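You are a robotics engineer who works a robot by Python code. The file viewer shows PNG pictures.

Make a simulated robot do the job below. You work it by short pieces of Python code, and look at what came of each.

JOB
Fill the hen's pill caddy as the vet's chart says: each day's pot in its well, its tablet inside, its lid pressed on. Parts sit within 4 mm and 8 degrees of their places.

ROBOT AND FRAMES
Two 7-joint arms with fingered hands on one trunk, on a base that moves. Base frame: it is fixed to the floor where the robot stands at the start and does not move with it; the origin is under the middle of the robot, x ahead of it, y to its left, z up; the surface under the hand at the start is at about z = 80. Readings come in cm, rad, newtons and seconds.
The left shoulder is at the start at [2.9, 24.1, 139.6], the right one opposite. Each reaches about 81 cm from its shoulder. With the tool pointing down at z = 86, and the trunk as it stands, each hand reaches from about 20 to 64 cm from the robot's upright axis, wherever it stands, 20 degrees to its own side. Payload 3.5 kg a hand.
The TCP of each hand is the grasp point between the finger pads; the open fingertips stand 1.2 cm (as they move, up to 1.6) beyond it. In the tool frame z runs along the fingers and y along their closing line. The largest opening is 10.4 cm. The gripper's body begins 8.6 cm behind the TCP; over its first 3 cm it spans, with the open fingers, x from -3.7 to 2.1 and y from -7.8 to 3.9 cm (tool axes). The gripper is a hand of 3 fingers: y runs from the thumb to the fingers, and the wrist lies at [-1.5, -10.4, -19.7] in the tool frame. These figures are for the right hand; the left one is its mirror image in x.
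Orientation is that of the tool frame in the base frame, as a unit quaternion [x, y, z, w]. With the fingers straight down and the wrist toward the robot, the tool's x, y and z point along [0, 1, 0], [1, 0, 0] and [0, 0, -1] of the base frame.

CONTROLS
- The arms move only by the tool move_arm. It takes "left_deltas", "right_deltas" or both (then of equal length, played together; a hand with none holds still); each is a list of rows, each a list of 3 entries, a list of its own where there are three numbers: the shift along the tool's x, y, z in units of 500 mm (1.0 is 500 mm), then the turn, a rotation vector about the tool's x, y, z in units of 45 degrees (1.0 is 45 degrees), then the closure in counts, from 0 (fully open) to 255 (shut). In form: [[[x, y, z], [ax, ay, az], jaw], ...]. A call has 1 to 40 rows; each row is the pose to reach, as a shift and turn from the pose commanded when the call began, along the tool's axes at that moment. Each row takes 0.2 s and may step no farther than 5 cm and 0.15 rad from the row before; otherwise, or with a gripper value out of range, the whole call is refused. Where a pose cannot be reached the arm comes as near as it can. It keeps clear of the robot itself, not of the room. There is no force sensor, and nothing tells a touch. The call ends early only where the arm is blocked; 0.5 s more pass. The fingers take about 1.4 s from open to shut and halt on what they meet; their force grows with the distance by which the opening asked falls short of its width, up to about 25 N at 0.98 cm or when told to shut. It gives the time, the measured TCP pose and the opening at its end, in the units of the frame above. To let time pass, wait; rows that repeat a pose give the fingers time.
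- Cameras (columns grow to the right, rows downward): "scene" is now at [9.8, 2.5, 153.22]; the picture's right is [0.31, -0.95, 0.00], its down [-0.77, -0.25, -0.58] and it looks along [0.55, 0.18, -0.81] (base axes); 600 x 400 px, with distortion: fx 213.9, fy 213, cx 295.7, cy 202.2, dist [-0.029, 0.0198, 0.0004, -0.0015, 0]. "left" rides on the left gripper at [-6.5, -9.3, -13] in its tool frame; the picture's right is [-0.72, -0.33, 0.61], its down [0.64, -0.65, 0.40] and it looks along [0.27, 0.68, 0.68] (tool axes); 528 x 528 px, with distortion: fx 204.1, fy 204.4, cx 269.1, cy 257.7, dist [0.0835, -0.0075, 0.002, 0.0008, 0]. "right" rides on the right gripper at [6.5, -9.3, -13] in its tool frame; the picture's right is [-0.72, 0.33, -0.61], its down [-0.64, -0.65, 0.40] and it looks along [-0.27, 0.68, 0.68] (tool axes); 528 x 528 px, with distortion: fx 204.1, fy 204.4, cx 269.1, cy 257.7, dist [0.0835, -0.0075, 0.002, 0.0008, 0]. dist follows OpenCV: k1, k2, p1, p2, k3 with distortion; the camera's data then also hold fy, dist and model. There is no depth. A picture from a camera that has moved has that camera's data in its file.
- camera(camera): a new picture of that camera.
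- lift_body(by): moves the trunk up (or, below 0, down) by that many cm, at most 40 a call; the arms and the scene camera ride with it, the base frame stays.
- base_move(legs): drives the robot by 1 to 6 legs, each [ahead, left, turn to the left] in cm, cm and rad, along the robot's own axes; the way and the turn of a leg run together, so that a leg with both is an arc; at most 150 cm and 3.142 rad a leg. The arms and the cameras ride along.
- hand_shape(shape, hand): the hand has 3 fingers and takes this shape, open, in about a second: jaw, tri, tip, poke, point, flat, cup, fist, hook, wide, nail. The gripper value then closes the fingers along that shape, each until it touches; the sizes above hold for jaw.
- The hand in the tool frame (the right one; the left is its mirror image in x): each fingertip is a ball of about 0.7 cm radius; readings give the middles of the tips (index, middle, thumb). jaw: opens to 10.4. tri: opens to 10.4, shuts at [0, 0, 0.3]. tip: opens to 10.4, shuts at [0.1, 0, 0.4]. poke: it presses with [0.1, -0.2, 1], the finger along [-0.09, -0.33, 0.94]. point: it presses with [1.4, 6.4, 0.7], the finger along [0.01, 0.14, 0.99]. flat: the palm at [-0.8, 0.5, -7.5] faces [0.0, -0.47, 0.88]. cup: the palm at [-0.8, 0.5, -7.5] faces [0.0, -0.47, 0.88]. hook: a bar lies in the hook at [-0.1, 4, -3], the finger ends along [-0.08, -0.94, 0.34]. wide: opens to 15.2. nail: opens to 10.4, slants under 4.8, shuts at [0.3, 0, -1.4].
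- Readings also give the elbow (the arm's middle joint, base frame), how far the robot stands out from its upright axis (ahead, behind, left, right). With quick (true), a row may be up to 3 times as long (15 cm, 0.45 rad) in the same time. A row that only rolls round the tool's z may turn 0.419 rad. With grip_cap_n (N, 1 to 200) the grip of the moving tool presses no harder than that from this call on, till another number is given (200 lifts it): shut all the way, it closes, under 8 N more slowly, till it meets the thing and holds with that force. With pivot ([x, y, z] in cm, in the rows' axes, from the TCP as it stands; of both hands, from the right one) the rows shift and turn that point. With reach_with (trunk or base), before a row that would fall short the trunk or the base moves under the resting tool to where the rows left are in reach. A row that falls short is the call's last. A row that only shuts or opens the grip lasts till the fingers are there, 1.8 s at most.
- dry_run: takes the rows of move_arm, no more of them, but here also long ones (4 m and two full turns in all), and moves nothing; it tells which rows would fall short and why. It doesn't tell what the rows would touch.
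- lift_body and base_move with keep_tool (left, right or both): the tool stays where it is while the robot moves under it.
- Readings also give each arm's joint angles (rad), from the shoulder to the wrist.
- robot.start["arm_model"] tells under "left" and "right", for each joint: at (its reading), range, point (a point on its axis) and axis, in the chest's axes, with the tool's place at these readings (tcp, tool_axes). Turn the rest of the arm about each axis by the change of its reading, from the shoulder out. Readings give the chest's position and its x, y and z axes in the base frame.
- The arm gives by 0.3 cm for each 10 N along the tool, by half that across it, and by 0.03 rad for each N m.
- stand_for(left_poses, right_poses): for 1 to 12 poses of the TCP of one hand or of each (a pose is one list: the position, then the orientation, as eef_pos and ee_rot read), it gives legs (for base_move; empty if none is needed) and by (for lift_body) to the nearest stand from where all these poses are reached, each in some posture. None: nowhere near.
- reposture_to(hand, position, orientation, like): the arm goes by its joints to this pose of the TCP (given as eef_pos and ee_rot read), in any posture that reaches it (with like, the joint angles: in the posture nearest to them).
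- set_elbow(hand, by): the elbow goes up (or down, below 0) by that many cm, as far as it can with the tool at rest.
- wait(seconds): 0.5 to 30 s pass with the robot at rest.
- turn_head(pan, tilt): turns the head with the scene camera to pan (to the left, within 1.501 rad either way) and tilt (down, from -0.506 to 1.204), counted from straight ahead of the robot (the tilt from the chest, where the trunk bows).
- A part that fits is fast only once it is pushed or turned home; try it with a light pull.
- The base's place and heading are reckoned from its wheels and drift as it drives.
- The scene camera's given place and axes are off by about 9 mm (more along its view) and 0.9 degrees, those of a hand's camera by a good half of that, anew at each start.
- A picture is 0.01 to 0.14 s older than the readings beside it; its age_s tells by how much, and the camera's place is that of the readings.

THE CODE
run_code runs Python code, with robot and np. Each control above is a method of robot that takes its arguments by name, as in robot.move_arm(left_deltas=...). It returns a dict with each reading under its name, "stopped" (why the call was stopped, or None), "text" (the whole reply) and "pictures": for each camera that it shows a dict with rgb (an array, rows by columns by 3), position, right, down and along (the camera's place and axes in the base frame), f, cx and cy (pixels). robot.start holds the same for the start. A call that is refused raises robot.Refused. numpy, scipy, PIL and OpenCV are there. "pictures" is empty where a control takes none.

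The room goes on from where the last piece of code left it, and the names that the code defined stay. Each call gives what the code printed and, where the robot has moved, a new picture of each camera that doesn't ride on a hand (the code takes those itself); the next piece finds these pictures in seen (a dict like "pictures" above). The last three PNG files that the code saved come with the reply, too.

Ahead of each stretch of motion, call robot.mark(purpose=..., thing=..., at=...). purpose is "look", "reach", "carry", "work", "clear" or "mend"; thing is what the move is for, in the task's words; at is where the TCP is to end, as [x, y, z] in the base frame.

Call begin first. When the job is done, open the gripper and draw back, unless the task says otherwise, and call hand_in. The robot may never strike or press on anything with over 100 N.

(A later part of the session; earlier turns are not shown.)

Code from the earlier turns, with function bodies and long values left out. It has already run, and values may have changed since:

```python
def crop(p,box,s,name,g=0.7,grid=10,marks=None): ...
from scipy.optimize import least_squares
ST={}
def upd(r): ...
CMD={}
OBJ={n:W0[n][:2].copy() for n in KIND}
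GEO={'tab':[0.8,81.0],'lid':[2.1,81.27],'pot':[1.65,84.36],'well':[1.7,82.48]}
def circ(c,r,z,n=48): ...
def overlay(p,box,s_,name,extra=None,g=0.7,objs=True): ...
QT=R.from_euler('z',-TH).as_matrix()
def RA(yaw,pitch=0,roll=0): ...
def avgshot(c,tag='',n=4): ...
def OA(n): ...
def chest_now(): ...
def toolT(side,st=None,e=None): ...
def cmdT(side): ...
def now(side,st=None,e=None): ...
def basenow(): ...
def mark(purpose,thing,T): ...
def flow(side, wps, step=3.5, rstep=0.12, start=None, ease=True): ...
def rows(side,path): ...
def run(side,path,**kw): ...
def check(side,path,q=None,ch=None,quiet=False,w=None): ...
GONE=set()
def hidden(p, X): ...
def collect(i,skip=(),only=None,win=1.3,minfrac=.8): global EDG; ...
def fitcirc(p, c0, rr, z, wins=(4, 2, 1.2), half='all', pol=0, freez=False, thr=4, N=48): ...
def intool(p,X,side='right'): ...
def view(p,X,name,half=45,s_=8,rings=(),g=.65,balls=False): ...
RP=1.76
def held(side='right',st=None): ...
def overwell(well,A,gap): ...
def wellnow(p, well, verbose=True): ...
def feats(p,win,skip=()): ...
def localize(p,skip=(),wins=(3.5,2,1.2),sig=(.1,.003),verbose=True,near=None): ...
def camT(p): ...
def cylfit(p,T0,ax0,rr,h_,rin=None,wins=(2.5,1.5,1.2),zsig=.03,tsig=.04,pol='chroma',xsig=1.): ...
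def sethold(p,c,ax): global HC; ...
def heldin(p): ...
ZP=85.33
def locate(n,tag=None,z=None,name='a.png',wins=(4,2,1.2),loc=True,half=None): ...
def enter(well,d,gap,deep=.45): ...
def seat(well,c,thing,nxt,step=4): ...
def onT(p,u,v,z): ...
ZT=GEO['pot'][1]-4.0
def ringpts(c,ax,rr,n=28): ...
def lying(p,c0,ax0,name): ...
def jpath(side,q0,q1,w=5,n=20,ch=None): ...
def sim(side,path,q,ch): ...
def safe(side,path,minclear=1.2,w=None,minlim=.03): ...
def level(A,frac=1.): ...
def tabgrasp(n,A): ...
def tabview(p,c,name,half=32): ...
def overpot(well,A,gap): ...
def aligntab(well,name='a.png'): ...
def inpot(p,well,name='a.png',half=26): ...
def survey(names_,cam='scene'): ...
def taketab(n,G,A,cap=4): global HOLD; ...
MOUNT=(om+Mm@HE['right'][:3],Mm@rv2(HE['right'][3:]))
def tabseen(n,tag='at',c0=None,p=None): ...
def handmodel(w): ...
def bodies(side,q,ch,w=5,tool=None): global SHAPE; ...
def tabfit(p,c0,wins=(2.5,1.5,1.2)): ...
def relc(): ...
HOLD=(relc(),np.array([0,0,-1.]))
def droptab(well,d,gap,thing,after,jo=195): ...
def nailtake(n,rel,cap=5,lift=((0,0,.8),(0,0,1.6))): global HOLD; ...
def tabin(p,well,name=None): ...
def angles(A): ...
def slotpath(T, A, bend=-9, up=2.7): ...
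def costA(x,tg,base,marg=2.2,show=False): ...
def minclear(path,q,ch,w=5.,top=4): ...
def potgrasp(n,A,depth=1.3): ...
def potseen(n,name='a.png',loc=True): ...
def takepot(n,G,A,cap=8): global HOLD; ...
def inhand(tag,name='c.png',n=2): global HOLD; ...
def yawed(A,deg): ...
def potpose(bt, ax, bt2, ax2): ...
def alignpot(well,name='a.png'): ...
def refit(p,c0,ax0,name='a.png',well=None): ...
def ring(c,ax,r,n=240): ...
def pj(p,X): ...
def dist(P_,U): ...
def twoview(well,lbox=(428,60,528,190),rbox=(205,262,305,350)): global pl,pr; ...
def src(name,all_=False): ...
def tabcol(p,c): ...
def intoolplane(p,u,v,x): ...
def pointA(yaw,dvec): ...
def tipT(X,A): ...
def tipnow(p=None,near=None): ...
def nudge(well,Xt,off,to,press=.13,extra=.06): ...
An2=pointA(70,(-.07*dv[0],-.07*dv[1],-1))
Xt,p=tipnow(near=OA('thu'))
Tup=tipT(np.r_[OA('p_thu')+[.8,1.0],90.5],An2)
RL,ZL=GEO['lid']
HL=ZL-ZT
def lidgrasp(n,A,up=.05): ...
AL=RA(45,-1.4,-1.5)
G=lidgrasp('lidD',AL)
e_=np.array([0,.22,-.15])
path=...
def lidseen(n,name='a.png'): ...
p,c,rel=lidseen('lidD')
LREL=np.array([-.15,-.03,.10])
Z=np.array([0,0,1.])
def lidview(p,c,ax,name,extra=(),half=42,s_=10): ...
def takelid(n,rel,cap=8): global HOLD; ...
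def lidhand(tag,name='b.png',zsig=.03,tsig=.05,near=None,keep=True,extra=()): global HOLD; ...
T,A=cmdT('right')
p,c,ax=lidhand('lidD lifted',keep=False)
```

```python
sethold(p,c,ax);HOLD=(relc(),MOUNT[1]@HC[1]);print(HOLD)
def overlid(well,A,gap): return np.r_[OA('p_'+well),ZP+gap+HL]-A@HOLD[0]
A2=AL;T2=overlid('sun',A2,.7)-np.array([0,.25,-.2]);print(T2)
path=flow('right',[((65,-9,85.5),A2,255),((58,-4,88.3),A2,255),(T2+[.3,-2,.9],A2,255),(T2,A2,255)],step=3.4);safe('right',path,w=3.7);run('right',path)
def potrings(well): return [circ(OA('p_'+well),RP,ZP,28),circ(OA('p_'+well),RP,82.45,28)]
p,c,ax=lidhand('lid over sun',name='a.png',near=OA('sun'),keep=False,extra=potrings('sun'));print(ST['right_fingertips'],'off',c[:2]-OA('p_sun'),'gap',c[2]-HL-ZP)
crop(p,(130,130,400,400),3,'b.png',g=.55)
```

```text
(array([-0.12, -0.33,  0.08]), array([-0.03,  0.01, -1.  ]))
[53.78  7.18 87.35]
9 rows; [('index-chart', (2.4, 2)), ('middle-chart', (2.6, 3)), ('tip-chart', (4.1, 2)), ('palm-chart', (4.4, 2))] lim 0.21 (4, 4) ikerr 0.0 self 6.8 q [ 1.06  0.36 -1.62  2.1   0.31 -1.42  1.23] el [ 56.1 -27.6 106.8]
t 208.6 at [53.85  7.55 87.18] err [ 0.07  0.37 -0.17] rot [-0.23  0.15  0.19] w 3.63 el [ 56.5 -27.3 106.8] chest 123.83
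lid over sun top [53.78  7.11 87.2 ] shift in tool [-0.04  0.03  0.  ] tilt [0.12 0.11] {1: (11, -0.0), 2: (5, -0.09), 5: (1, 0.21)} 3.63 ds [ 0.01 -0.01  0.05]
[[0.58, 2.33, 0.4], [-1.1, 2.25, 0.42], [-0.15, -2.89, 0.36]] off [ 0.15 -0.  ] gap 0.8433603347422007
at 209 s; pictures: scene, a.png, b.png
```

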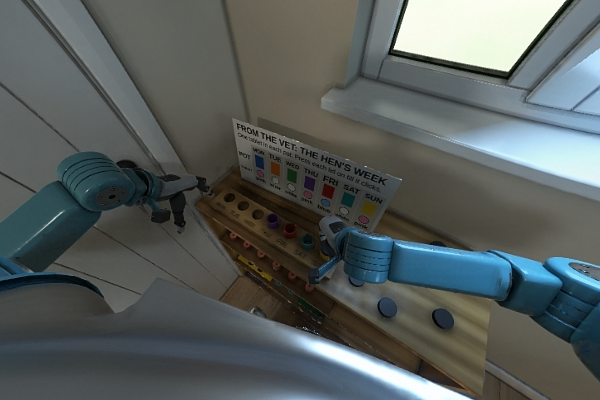

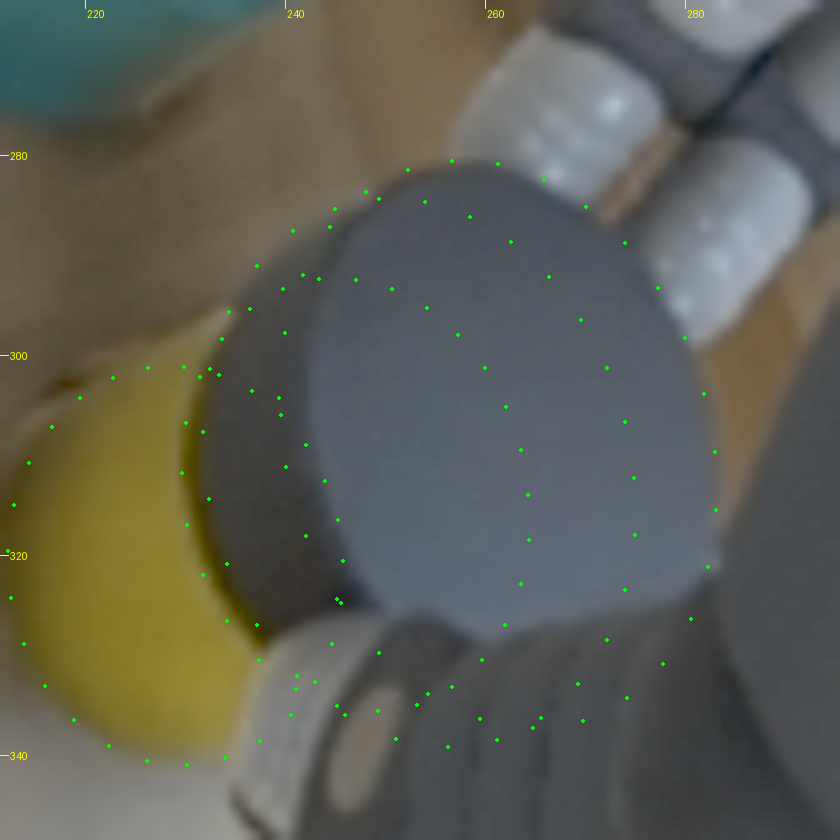

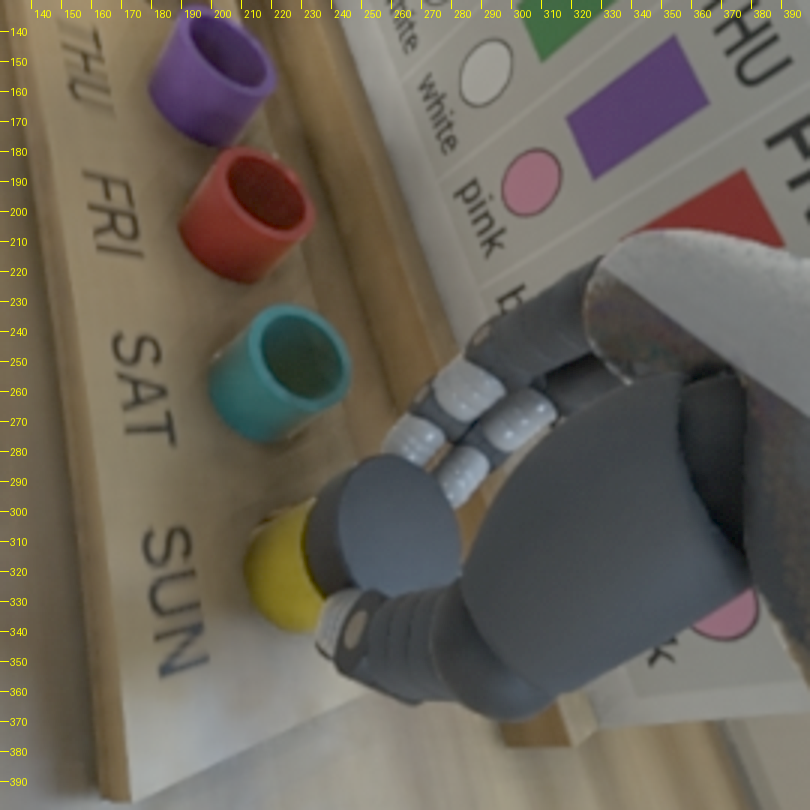

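```python
sethold(p,c,ax)
T,A=cmdT('right');T1=T+[-.19,.03,0]
run('right',[(T1+[0,0,-.35],A,255),(T1+[0,0,-.65],A,255),(T1+[0,0,-.9],A,255),(T1+[0,0,-1.12],A,255)])
p,c,ax=lidhand('lid on sun 1',name='a.png',near=OA('sun'),keep=False,extra=potrings('sun'));print(ST['right_fingertips'],'off',c[:2]-OA('p_sun'),'gap',c[2]-HL-ZP)
```

```text
t 209.7 at [53.62  7.49 86.31] err [0.03 0.28 0.08] rot [0.12 0.1  0.31] w 3.63 el [ 55.9 -27.4 106.6] chest 123.84
lid on sun 1 top [53.54  7.13 86.37] shift in tool [-0.01  0.01 -0.  ] tilt [-3.07 -2.12] {1: (11, -0.06), 2: (10, -0.12), 5: (1, 0.81)} 3.63 ds [ 0.09 -0.04  0.06]
[[0.62, 2.24, 0.39], [-1.12, 2.24, 0.35], [-0.14, -3.04, 0.25]] off [-0.09  0.02] gap 0.01025026109326177
at 210 s; pictures: scene, a.png
```

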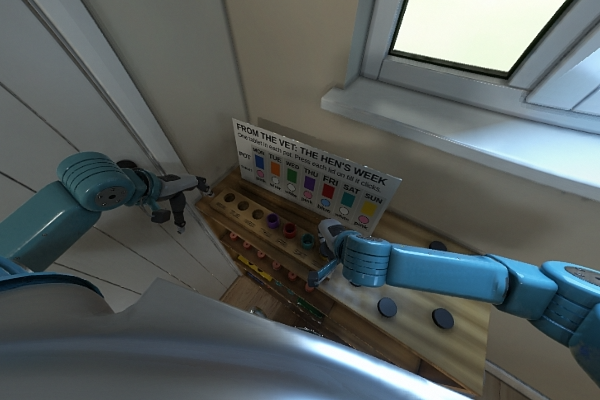

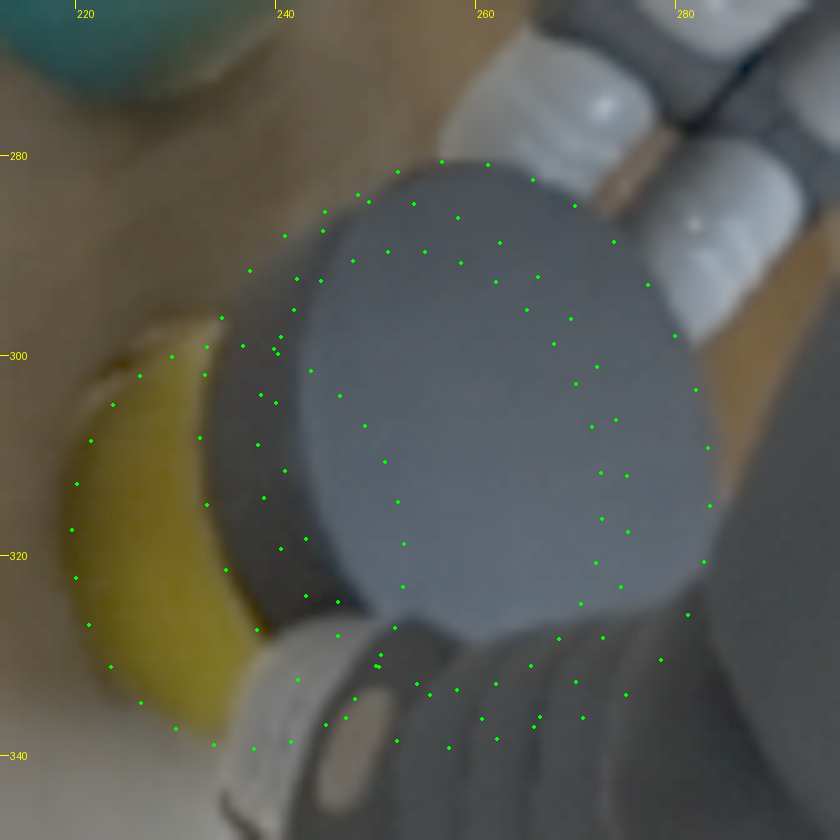

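```python
T,A=cmdT('right');T1=T+[0,.03,0]
mark('work','press the lid onto the SUN pot',T1+[0,0,-.8])
run('right',[(T1+[0,0,-.13],A,255),(T1+[0,0,-.27],A,255)])
p,c,ax=lidhand('lid on sun 2',name='a.png',near=OA('sun'),keep=False,extra=potrings('sun'));print(ST['right_fingertips'],'off',c[:2]-OA('p_sun'),'gap',c[2]-HL-ZP)
ps=avgshot('scene','lid on sun 2',5);crop(ps,(290,220,370,290),12,'b.png',g=.5)
```

```text
t 210.4 at [53.79  7.51 85.74] err [ 0.2   0.27 -0.22] rot [-0.18  0.26  0.08] w 3.59 el [ 56.  -27.2 106.2] chest 123.82
lid on sun 2 top [53.67  7.1  85.84] shift in tool [-0.1   0.09  0.  ] tilt [-1.01  0.65] {1: (11, -0.1), 2: (2, 0.4), 5: (10, 0.08)} 3.59 ds [-0.    0.01  0.18]
[[0.62, 2.24, 0.39], [-1.07, 2.2, 0.4], [-0.18, -2.88, 0.32]] off [ 0.04 -0.01] gap -0.5156849940091064
at 210 s; pictures: scene, a.png, b.png
```

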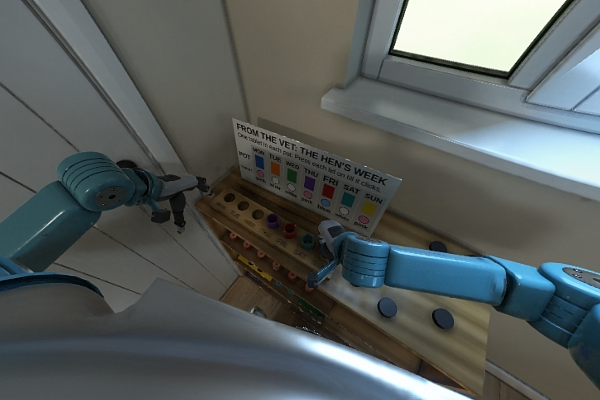

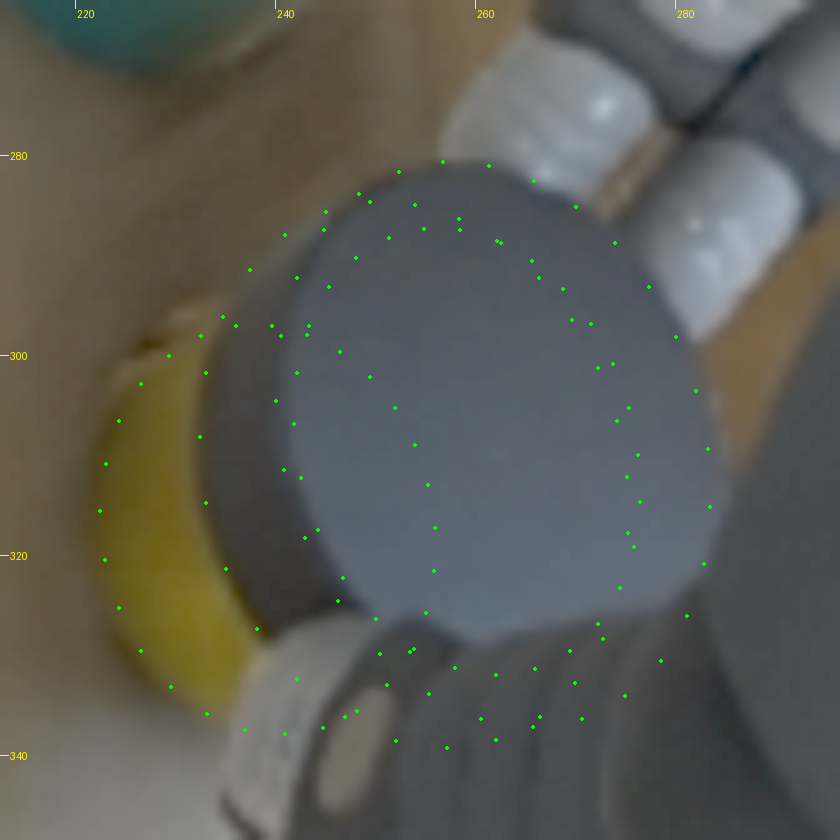

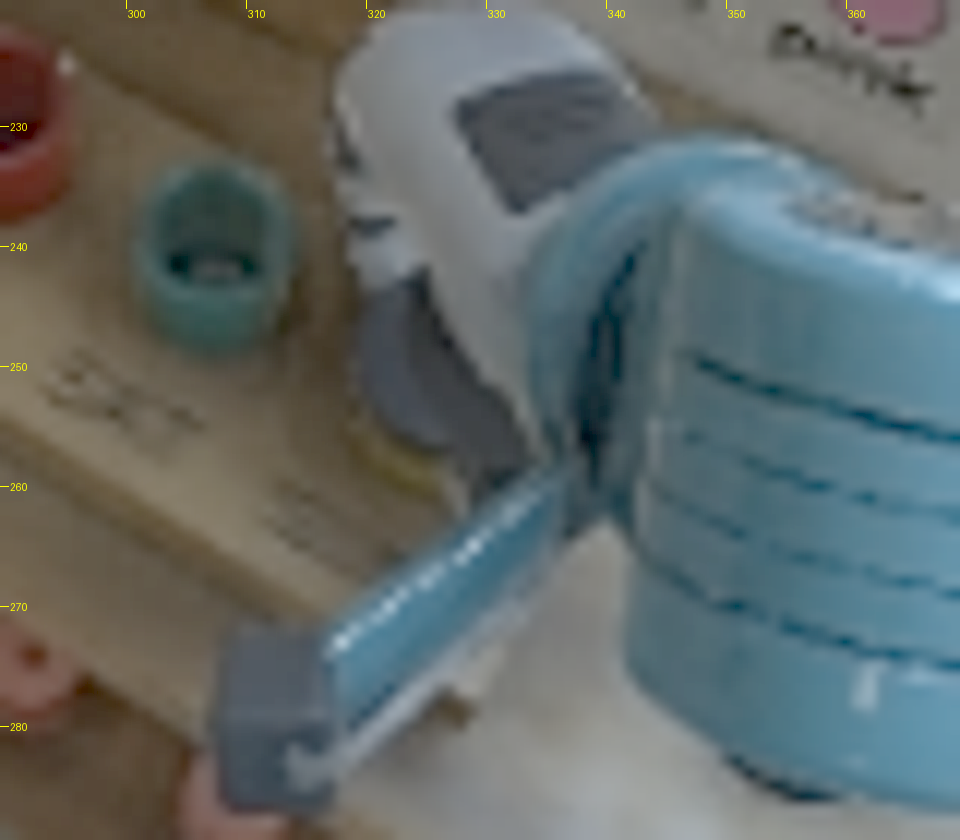

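```python
T,A=cmdT('right')
run('right',[(T+[0,0,-.2],A,255),(T+[0,0,-.4],A,255),(T+[0,0,-.6],A,255)])
p,c,ax=lidhand('lid on sun 3',name='a.png',near=OA('sun'),keep=False,extra=potrings('sun'));print(ST['right_fingertips'],'off',c[:2]-OA('p_sun'),'gap',c[2]-HL-ZP)
```

```text
t 211.2 at [53.48  7.55 85.51] err [-0.11  0.31  0.15] rot [-0.08  0.21  0.19] w 3.62 el [ 55.8 -27.2 106.2] chest 123.84
lid on sun 3 top [53.57  7.19 85.5 ] shift in tool [-0.02  0.06 -0.  ] tilt [-2.29 -0.51] {1: (11, -0.08), 2: (8, -0.06), 5: (2, 0.16)} 3.62 ds [ 0.09 -0.08  0.02]
[[0.62, 2.24, 0.39], [-1.07, 2.2, 0.4], [-0.18, -2.88, 0.32]] off [-0.06  0.08] gap -0.859426932399586
at 211 s; pictures: scene, a.png
```

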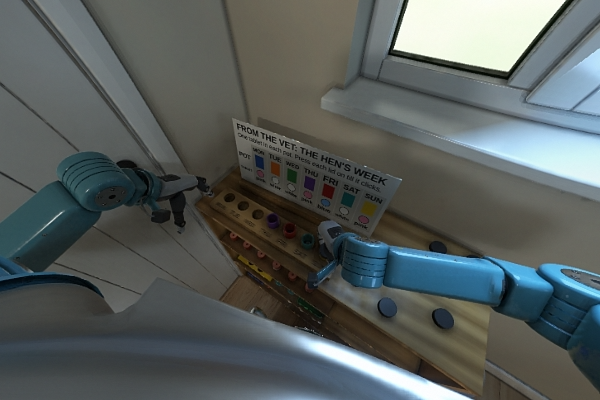

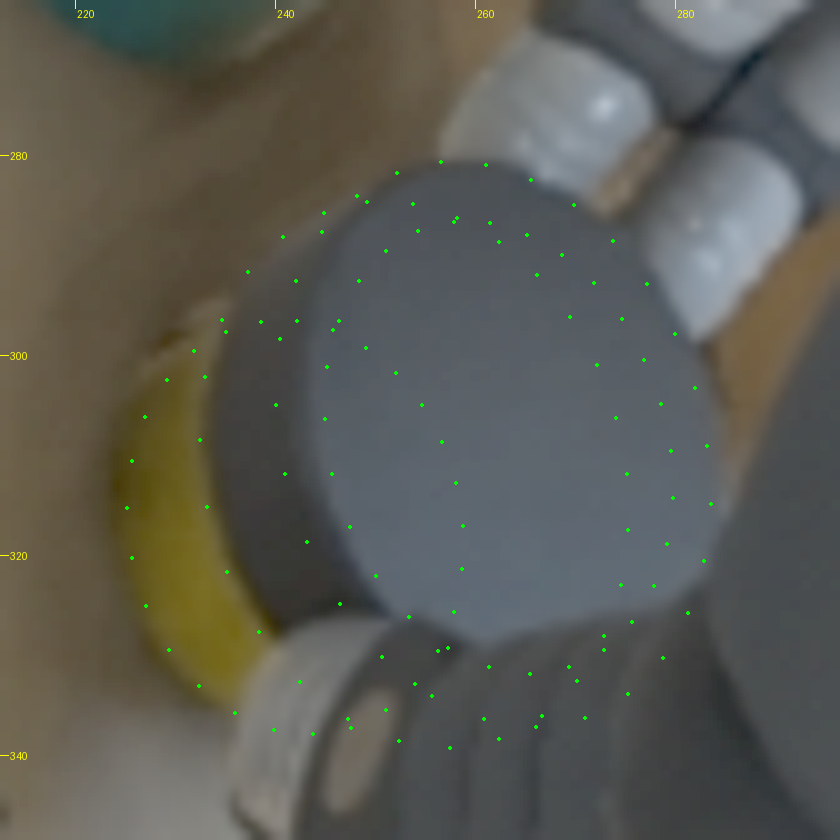

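```python
T,A=cmdT('right')
run('right',[(T+[0,0,-.15],A,255),(T+[0,0,-.3],A,255)])
p,c,ax=lidhand('lid on sun 4',name='a.png',near=OA('sun'),keep=False,extra=potrings('sun'));print(ST['right_fingertips'],'off',c[:2]-OA('p_sun'),'gap',c[2]-HL-ZP)
mark('work','light pull on the SUN lid',T+[0,0,.75])
run('right',[(T+[0,0,.1],A,255),(T+[0,0,.45],A,255),(T+[0,0,.75],A,255)])
p,c,ax=lidhand('lid on sun pull',name='b.png',near=OA('sun'),keep=False,extra=potrings('sun'));print(ST['right_fingertips'],'off',c[:2]-OA('p_sun'),'gap',c[2]-HL-ZP)
```

```text
t 211.8 at [53.73  7.49 85.25] err [0.14 0.26 0.19] rot [0.17 0.21 0.31] w 3.66 el [ 55.6 -27.  106. ] chest 123.84
lid on sun 4 top [53.69  7.25 85.36] shift in tool [-0.06  0.13  0.  ] tilt [-3.33 -0.71] {1: (11, -0.02), 2: (9, -0.02), 5: (1, -0.63)} 3.66 ds [0.12 0.07 0.01]
[[0.62, 2.24, 0.39], [-1.07, 2.2, 0.4], [-0.18, -2.88, 0.32]] off [0.06 0.14] gap -0.999771034239501
t 212.7 at [53.6   7.55 85.89] err [ 0.01  0.32 -0.22] rot [-0.08  0.21  0.19] w 3.63 el [ 55.9 -27.6 106.3] chest 123.83
lid on sun pull top [53.57  7.15 85.8 ] shift in tool [-0.    0.06 -0.  ] tilt [-2.45 -0.73] {1: (11, -0.03), 2: (9, -0.05), 5: (2, 0.41)} 3.63 ds [-0.02 -0.    0.04]
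[[0.62, 2.24, 0.39], [-1.07, 2.2, 0.4], [-0.18, -2.88, 0.32]] off [-0.06  0.04] gap -0.5644579186929377
at 213 s; pictures: scene, a.png, b.png
```

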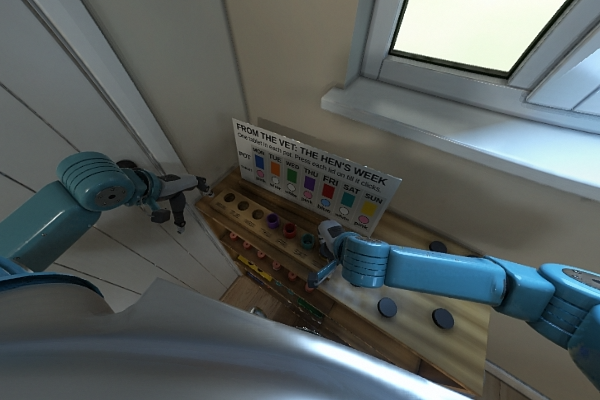

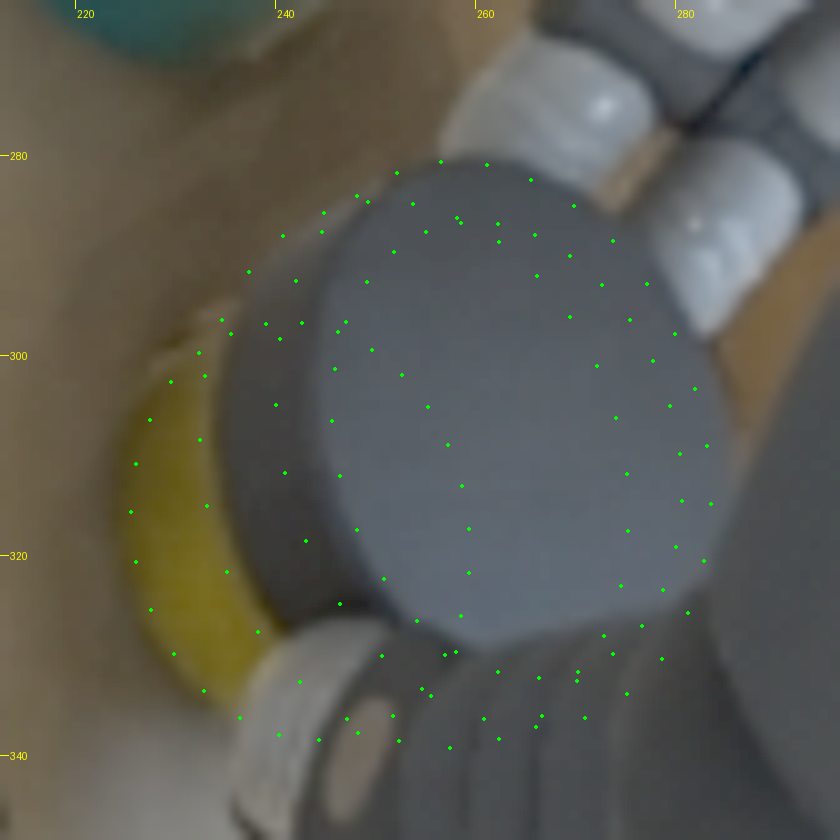

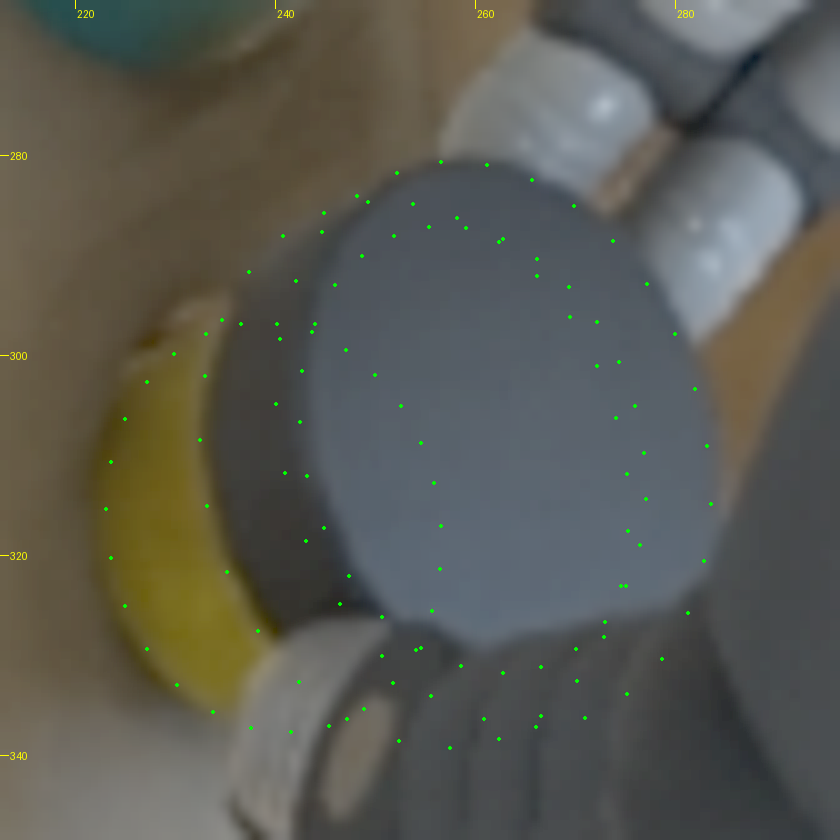

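```python
T,A=cmdT('right')
run('right',[(T+[0,0,.35],A,255),(T+[0,0,.8],A,255),(T+[0,0,1.15],A,255)])
p,c,ax=lidhand('lid on sun pull 2',name='a.png',near=OA('sun'),keep=False,extra=[circ(OA('sun'),1.9,82.45,28)]);print(ST['right_fingertips'],'off',c[:2]-OA('p_sun'),'gap',c[2]-HL-ZP)
crop(p,(205,275,265,350),12,'b.png',g=.5)
```

```text
t 213.7 at [53.58  7.42 87.16] err [-0.01  0.19 -0.1 ] rot [-0.24  0.15  0.3 ] w 3.63 el [ 56.2 -27.  107.1] chest 123.91
lid on sun pull 2 top [53.62  7.17 86.97] shift in tool [-0.01  0.05 -0.  ] tilt [-3.08 -0.57] {1: (12, -0.05), 2: (12, 0.01)} 3.63 ds [ 0.03 -0.05  0.  ]
[[0.59, 2.35, 0.45], [-1.07, 2.2, 0.4], [-0.18, -2.88, 0.32]] off [-0.01  0.06] gap 0.6053475769411705
at 214 s; pictures: scene, a.png, b.png
```

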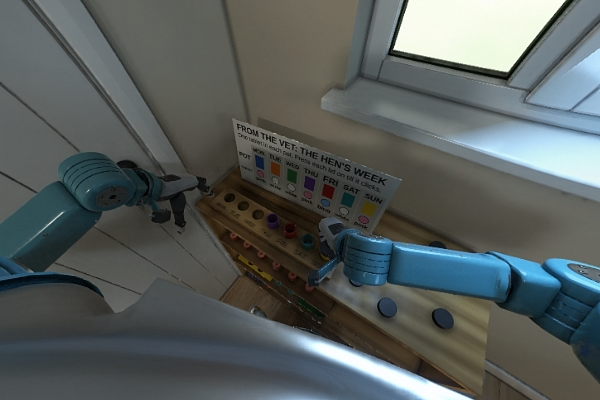

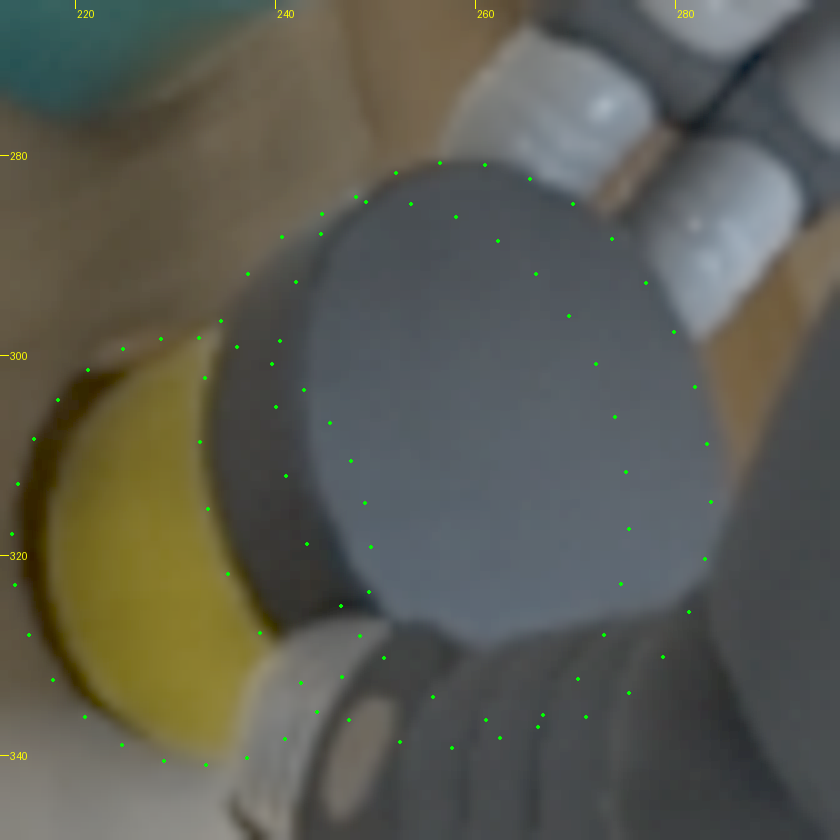

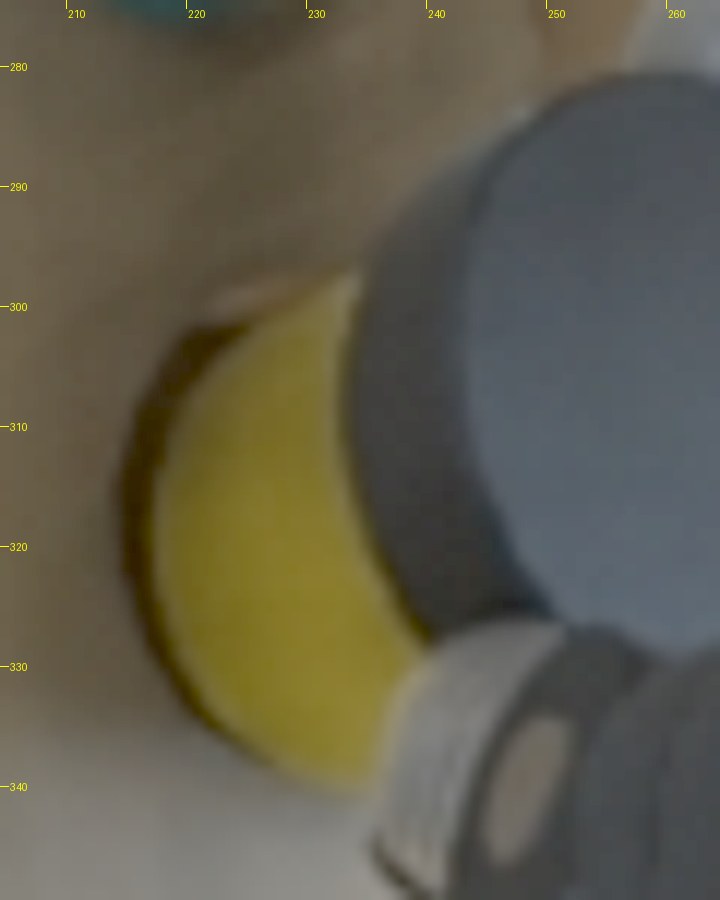

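```python
T,A=cmdT('right');T=T+[0,.05,0]
mark('carry','SUN pot back onto the floor of its well',T+[0,0,-1.5])
run('right',[(T+[0,0,-.2],A,255),(T+[0,0,-.45],A,255),(T+[0,0,-.75],A,255)])
p,c,ax=lidhand('sun back',name='a.png',near=OA('sun'),keep=False,extra=[circ(OA('sun'),1.9,82.45,28)]);print('off',c[:2]-OA('p_sun'),'gap',c[2]-HL-ZP)
```

```text
t 214.8 at [53.41  7.75 86.54] err [-0.18  0.46  0.03] rot [0.07 0.26 0.31] w 3.52 el [ 56.2 -27.  106.5] chest 123.98
sun back top [53.46  7.37 86.6 ] shift in tool [ 0.05  0.03 -0.  ] tilt [-0.51 -4.33] {1: (7, -0.13), 2: (6, -0.16), 5: (9, 0.08)} 3.52 ds [-0.05 -0.05  0.13]
off [-0.17  0.26] gap 0.24404814837225786
at 215 s; pictures: scene, a.png
```

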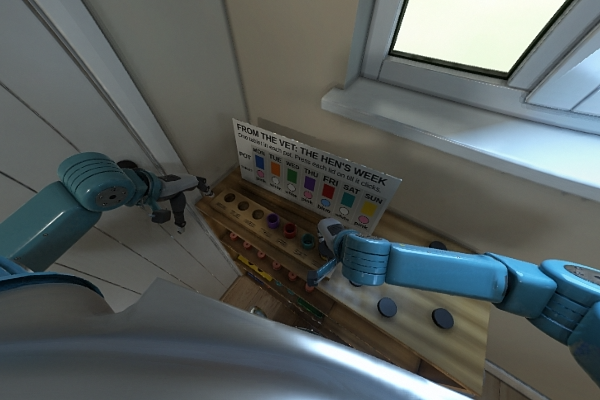

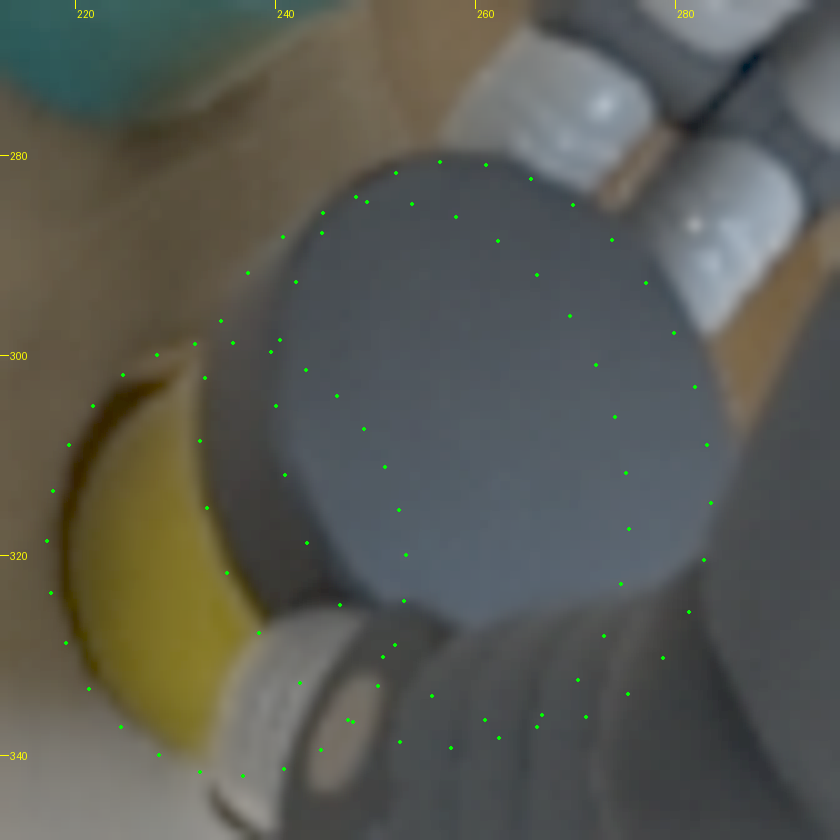

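```python
T,A=cmdT('right')
mark('mend','SUN pot back into its well',T+[0,.2,-.8])
run('right',[(T+[0,0,.25],A,255),(T+[0,0,.5],A,255)])
p,c,ax=lidhand('sun freed',name='a.png',near=OA('sun'),keep=False,extra=[circ(OA('sun'),1.9,82.45,28)]);print(ST['right_fingertips'],'off',c[:2]-OA('sun'),'gap',c[2]-HL-ZP)
crop(p,(205,275,265,350),12,'b.png',g=.5)
ps=avgshot('scene','sun freed',6);crop(ps,(300,230,350,275),18,'c.png',g=.5)
```

```text
t 215.7 at [53.72  7.48 86.77] err [ 0.13  0.19 -0.24] rot [-0.18  0.26  0.3 ] w 3.48 el [ 56.3 -27.4 106.6] chest 123.97
sun freed top [53.73  7.2  86.8 ] shift in tool [-0.06  0.18  0.  ] tilt [-0.84  0.22] {1: (12, -0.15), 2: (3, -0.57), 5: (10, 0.09)} 3.48 ds [ 0.04  0.01 -0.01]
[[0.59, 2.35, 0.45], [-1.08, 2.16, 0.5], [-0.07, -2.86, 0.28]] off [ 0.15 -0.03] gap 0.43607501157100614
at 216 s; pictures: scene, a.png, b.png, c.png
```

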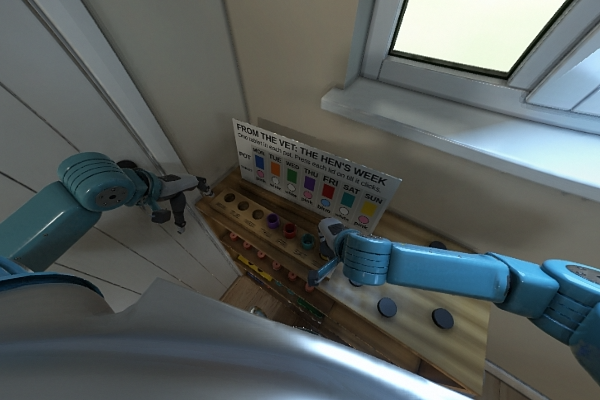

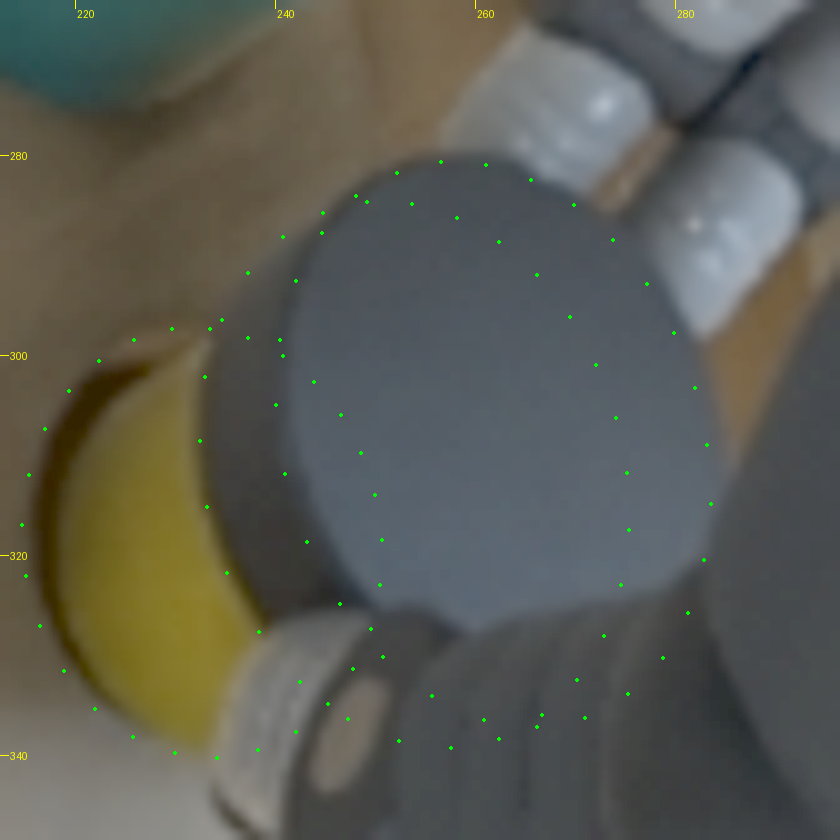

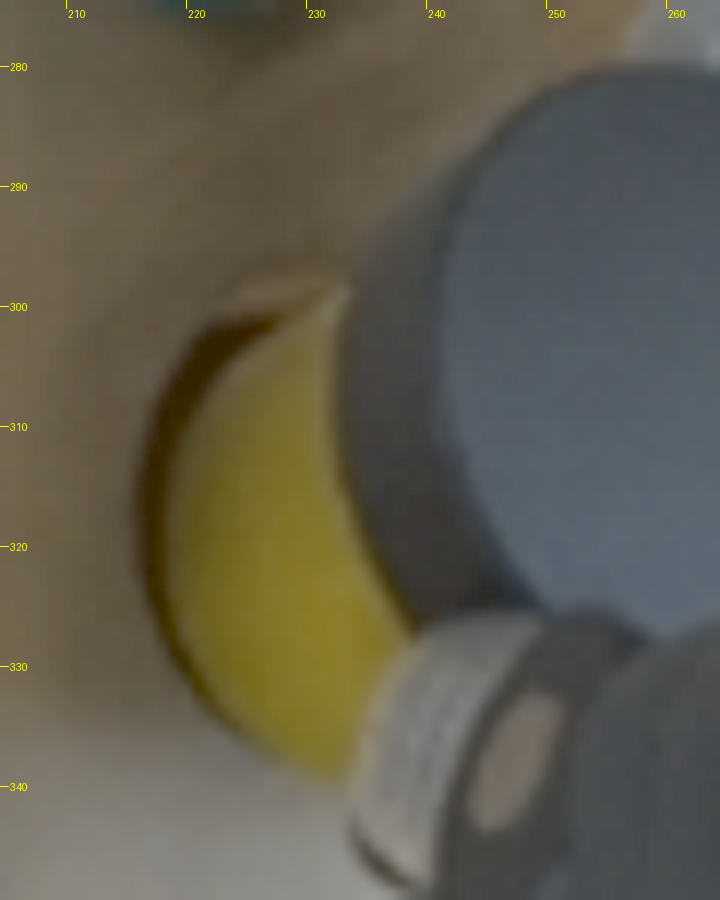

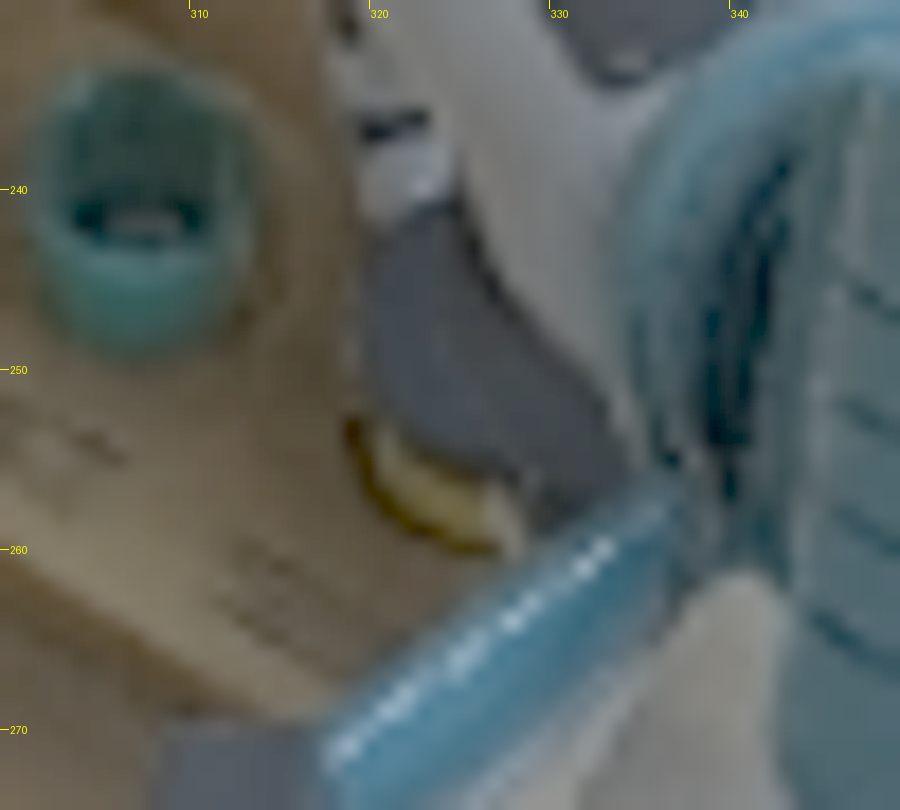

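```python
def circ_from(p,pts,z,r,c0):
    X=np.array([onT(p,u,v,z) for u,v in pts])[:,:2];so=least_squares(lambda c:np.linalg.norm(X-c,axis=1)-r,c0);return so.x,np.abs(so.fun).max().round(2)
foot=[(227,302.0),(223,305.3),(220.2,310),(218.6,316),(218.6,322),(220.3,329),(223.5,334),(228,338),(233,340.5)];wl=[(230,297.2),(225,298.5),(222,301.3),(218,306.5),(216,313),(215.7,319),(216.8,326),(219.5,332)]
for z_ in(82.45,82.6,82.75): print(z_,circ_from(p,foot,z_,1.79,OA('sun')))
print('well',circ_from(p,wl,82.45,1.88,OA('sun')),OA('sun'))
```

```text
82.45 (array([53.78,  7.05]), np.float64(0.02))
82.6 (array([53.7 ,  7.04]), np.float64(0.01))
82.75 (array([53.62,  7.02]), np.float64(0.02))
well (array([53.63,  7.26]), np.float64(0.05)) [53.59  7.23]
at 216 s; pictures: none, as the robot has not moved
```

```python
T,A=cmdT('right');T=T+[-.08,.2,0]
run('right',[(T,A,255),(T+[0,0,-.15],A,255),(T+[0,0,-.35],A,255),(T+[0,0,-.55],A,255)])
p,c,ax=lidhand('sun back 2',name='a.png',near=OA('sun'),keep=False,extra=[circ(OA('sun'),1.9,82.45,28)]);print('off',c[:2]-OA('sun'),'gap',c[2]-HL-ZP)
```

```text
t 216.8 at [53.45  7.94 86.59] err [-0.06  0.45  0.13] rot [-0.03  0.05  0.3 ] w 3.51 el [ 56.  -27.2 106.7] chest 123.98
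sun back 2 top [53.39  7.47 86.54] shift in tool [ 0.02  0.04 -0.  ] tilt [ 0.29 -4.91] {1: (7, -0.01), 2: (6, -0.26), 5: (9, 0.28)} 3.51 ds [0.05 0.02 0.19]
off [-0.2   0.24] gap 0.17898239032997765
at 217 s; pictures: scene, a.png
```

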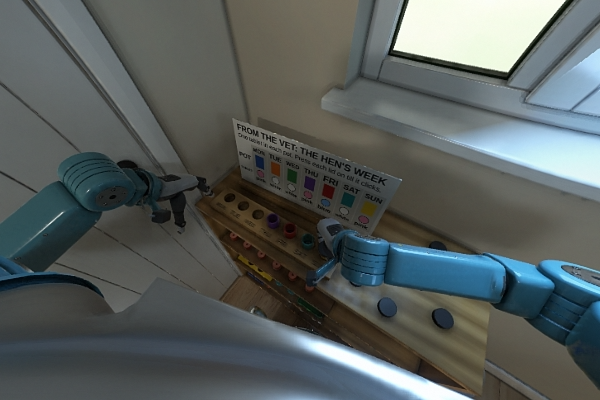

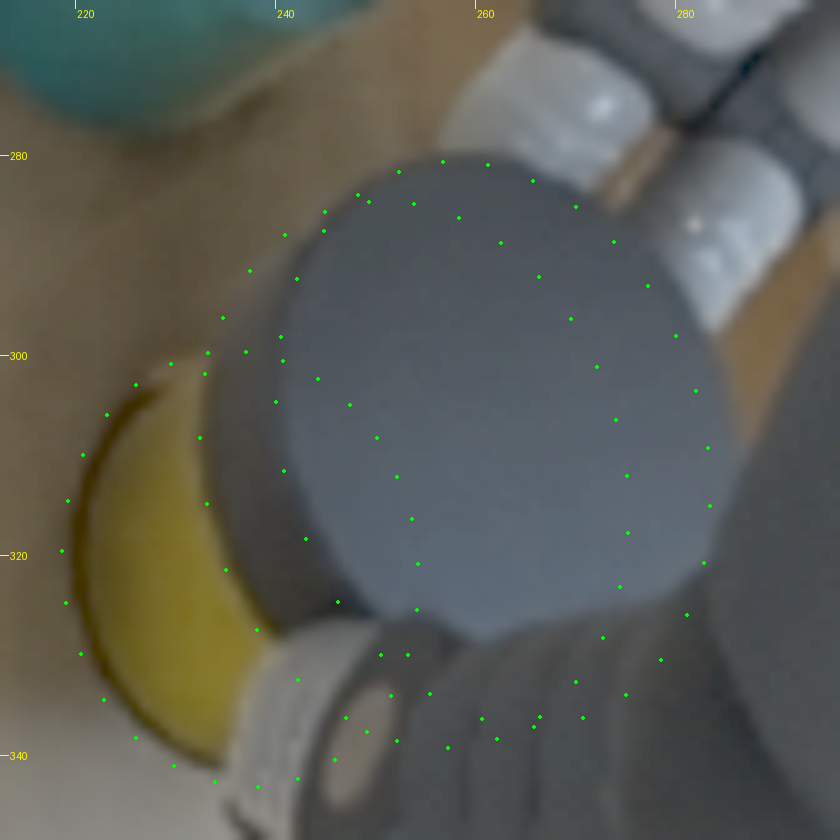

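```python
T,A=cmdT('right')
run('right',[(T+[0,0,.3],A,255),(T+[-.03,0,.52],A,255),(T+[-.16,-.03,.55],A,255)])
p,c,ax=lidhand('sun freed 2',name='a.png',near=OA('sun'),keep=False,extra=[circ(OA('sun'),1.9,82.45,28)]);print(ST['right_fingertips'],'off',c[:2]-OA('sun'),'gap',c[2]-HL-ZP)
crop(p,(205,275,265,350),12,'b.png',g=.5)
```

```text
t 217.6 at [53.46  7.59 86.74] err [ 0.11  0.14 -0.27] rot [-0.18  0.26  0.08] w 3.5 el [ 55.9 -27.  106.8] chest 123.97
sun freed 2 top [53.59  7.32 86.72] shift in tool [-0.12  0.15  0.01] tilt [-2.54 -0.08] {1: (12, -0.03), 2: (2, 0.05), 5: (10, 0.02)} 3.5 ds [0.08 0.04 0.02]
[[0.53, 2.18, 0.44], [-1.12, 2.17, 0.38], [-0.07, -2.95, 0.24]] off [0.   0.08] gap 0.36233336472839994
at 218 s; pictures: scene, a.png, b.png
```

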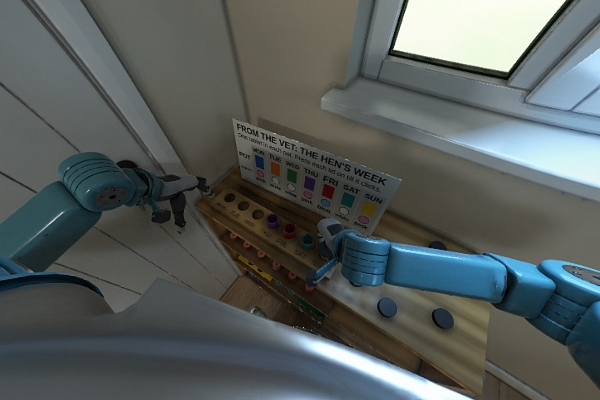

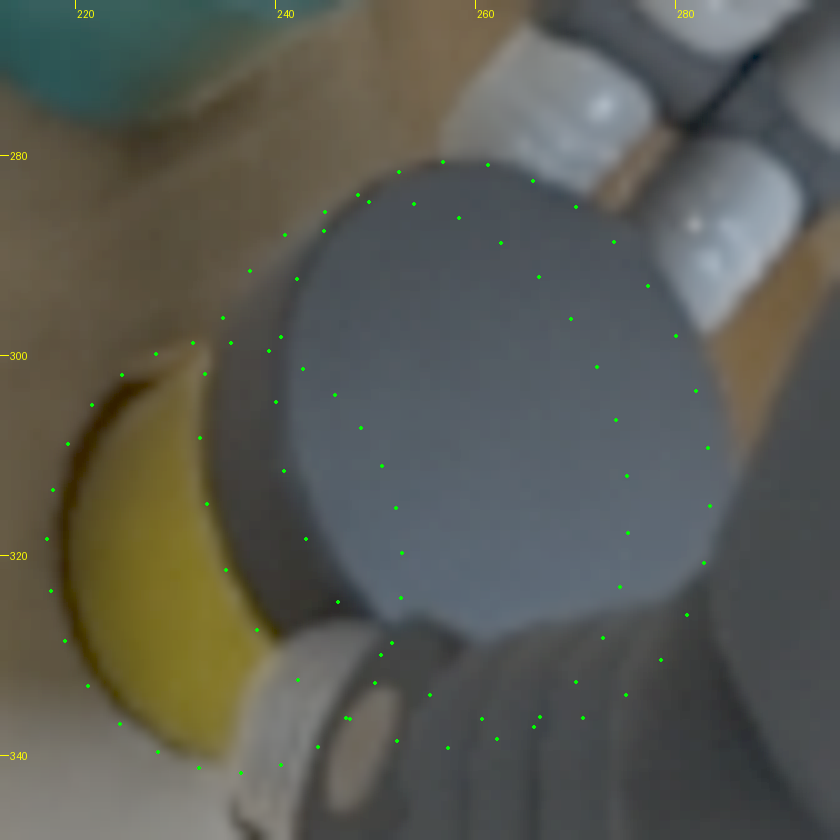

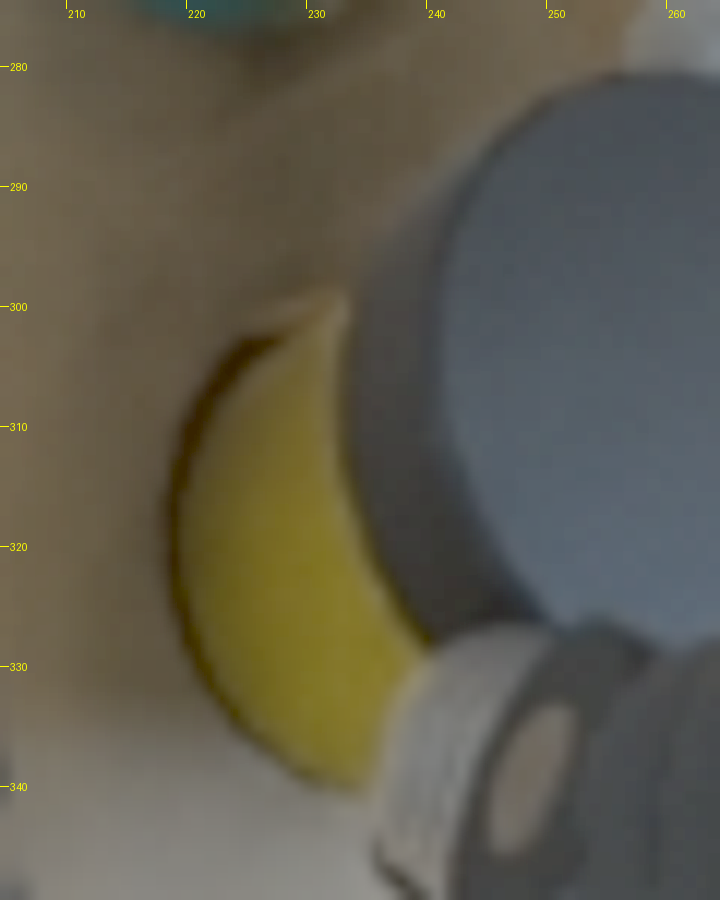

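```python
T,A=cmdT('right');T=T+[0,.04,0]
run('right',[(T+[0,0,-.1],A,255),(T+[0,0,-.25],A,255),(T+[0,0,-.42],A,255)])
p,c,ax=lidhand('sun back 3',name='a.png',near=OA('sun'),keep=False,extra=[circ(OA('sun'),1.9,82.45,28)]);print('off',c[:2]-OA('sun'),'gap',c[2]-HL-ZP)
```

```text
t 218.5 at [53.29  7.61 86.29] err [-0.06  0.12 -0.3 ] rot [-0.18  0.26  0.3 ] w 3.5 el [ 56.  -27.  106.5] chest 123.97
sun back 3 top [53.51  7.42 86.43] shift in tool [-0.08  0.19  0.01] tilt [-2.07  0.74] {1: (12, -0.1), 2: (2, 0.34), 5: (10, 0.04)} 3.5 ds [ 0.01 -0.    0.15]
off [-0.08  0.19] gap 0.06971732222396554
at 219 s; pictures: scene, a.png
```

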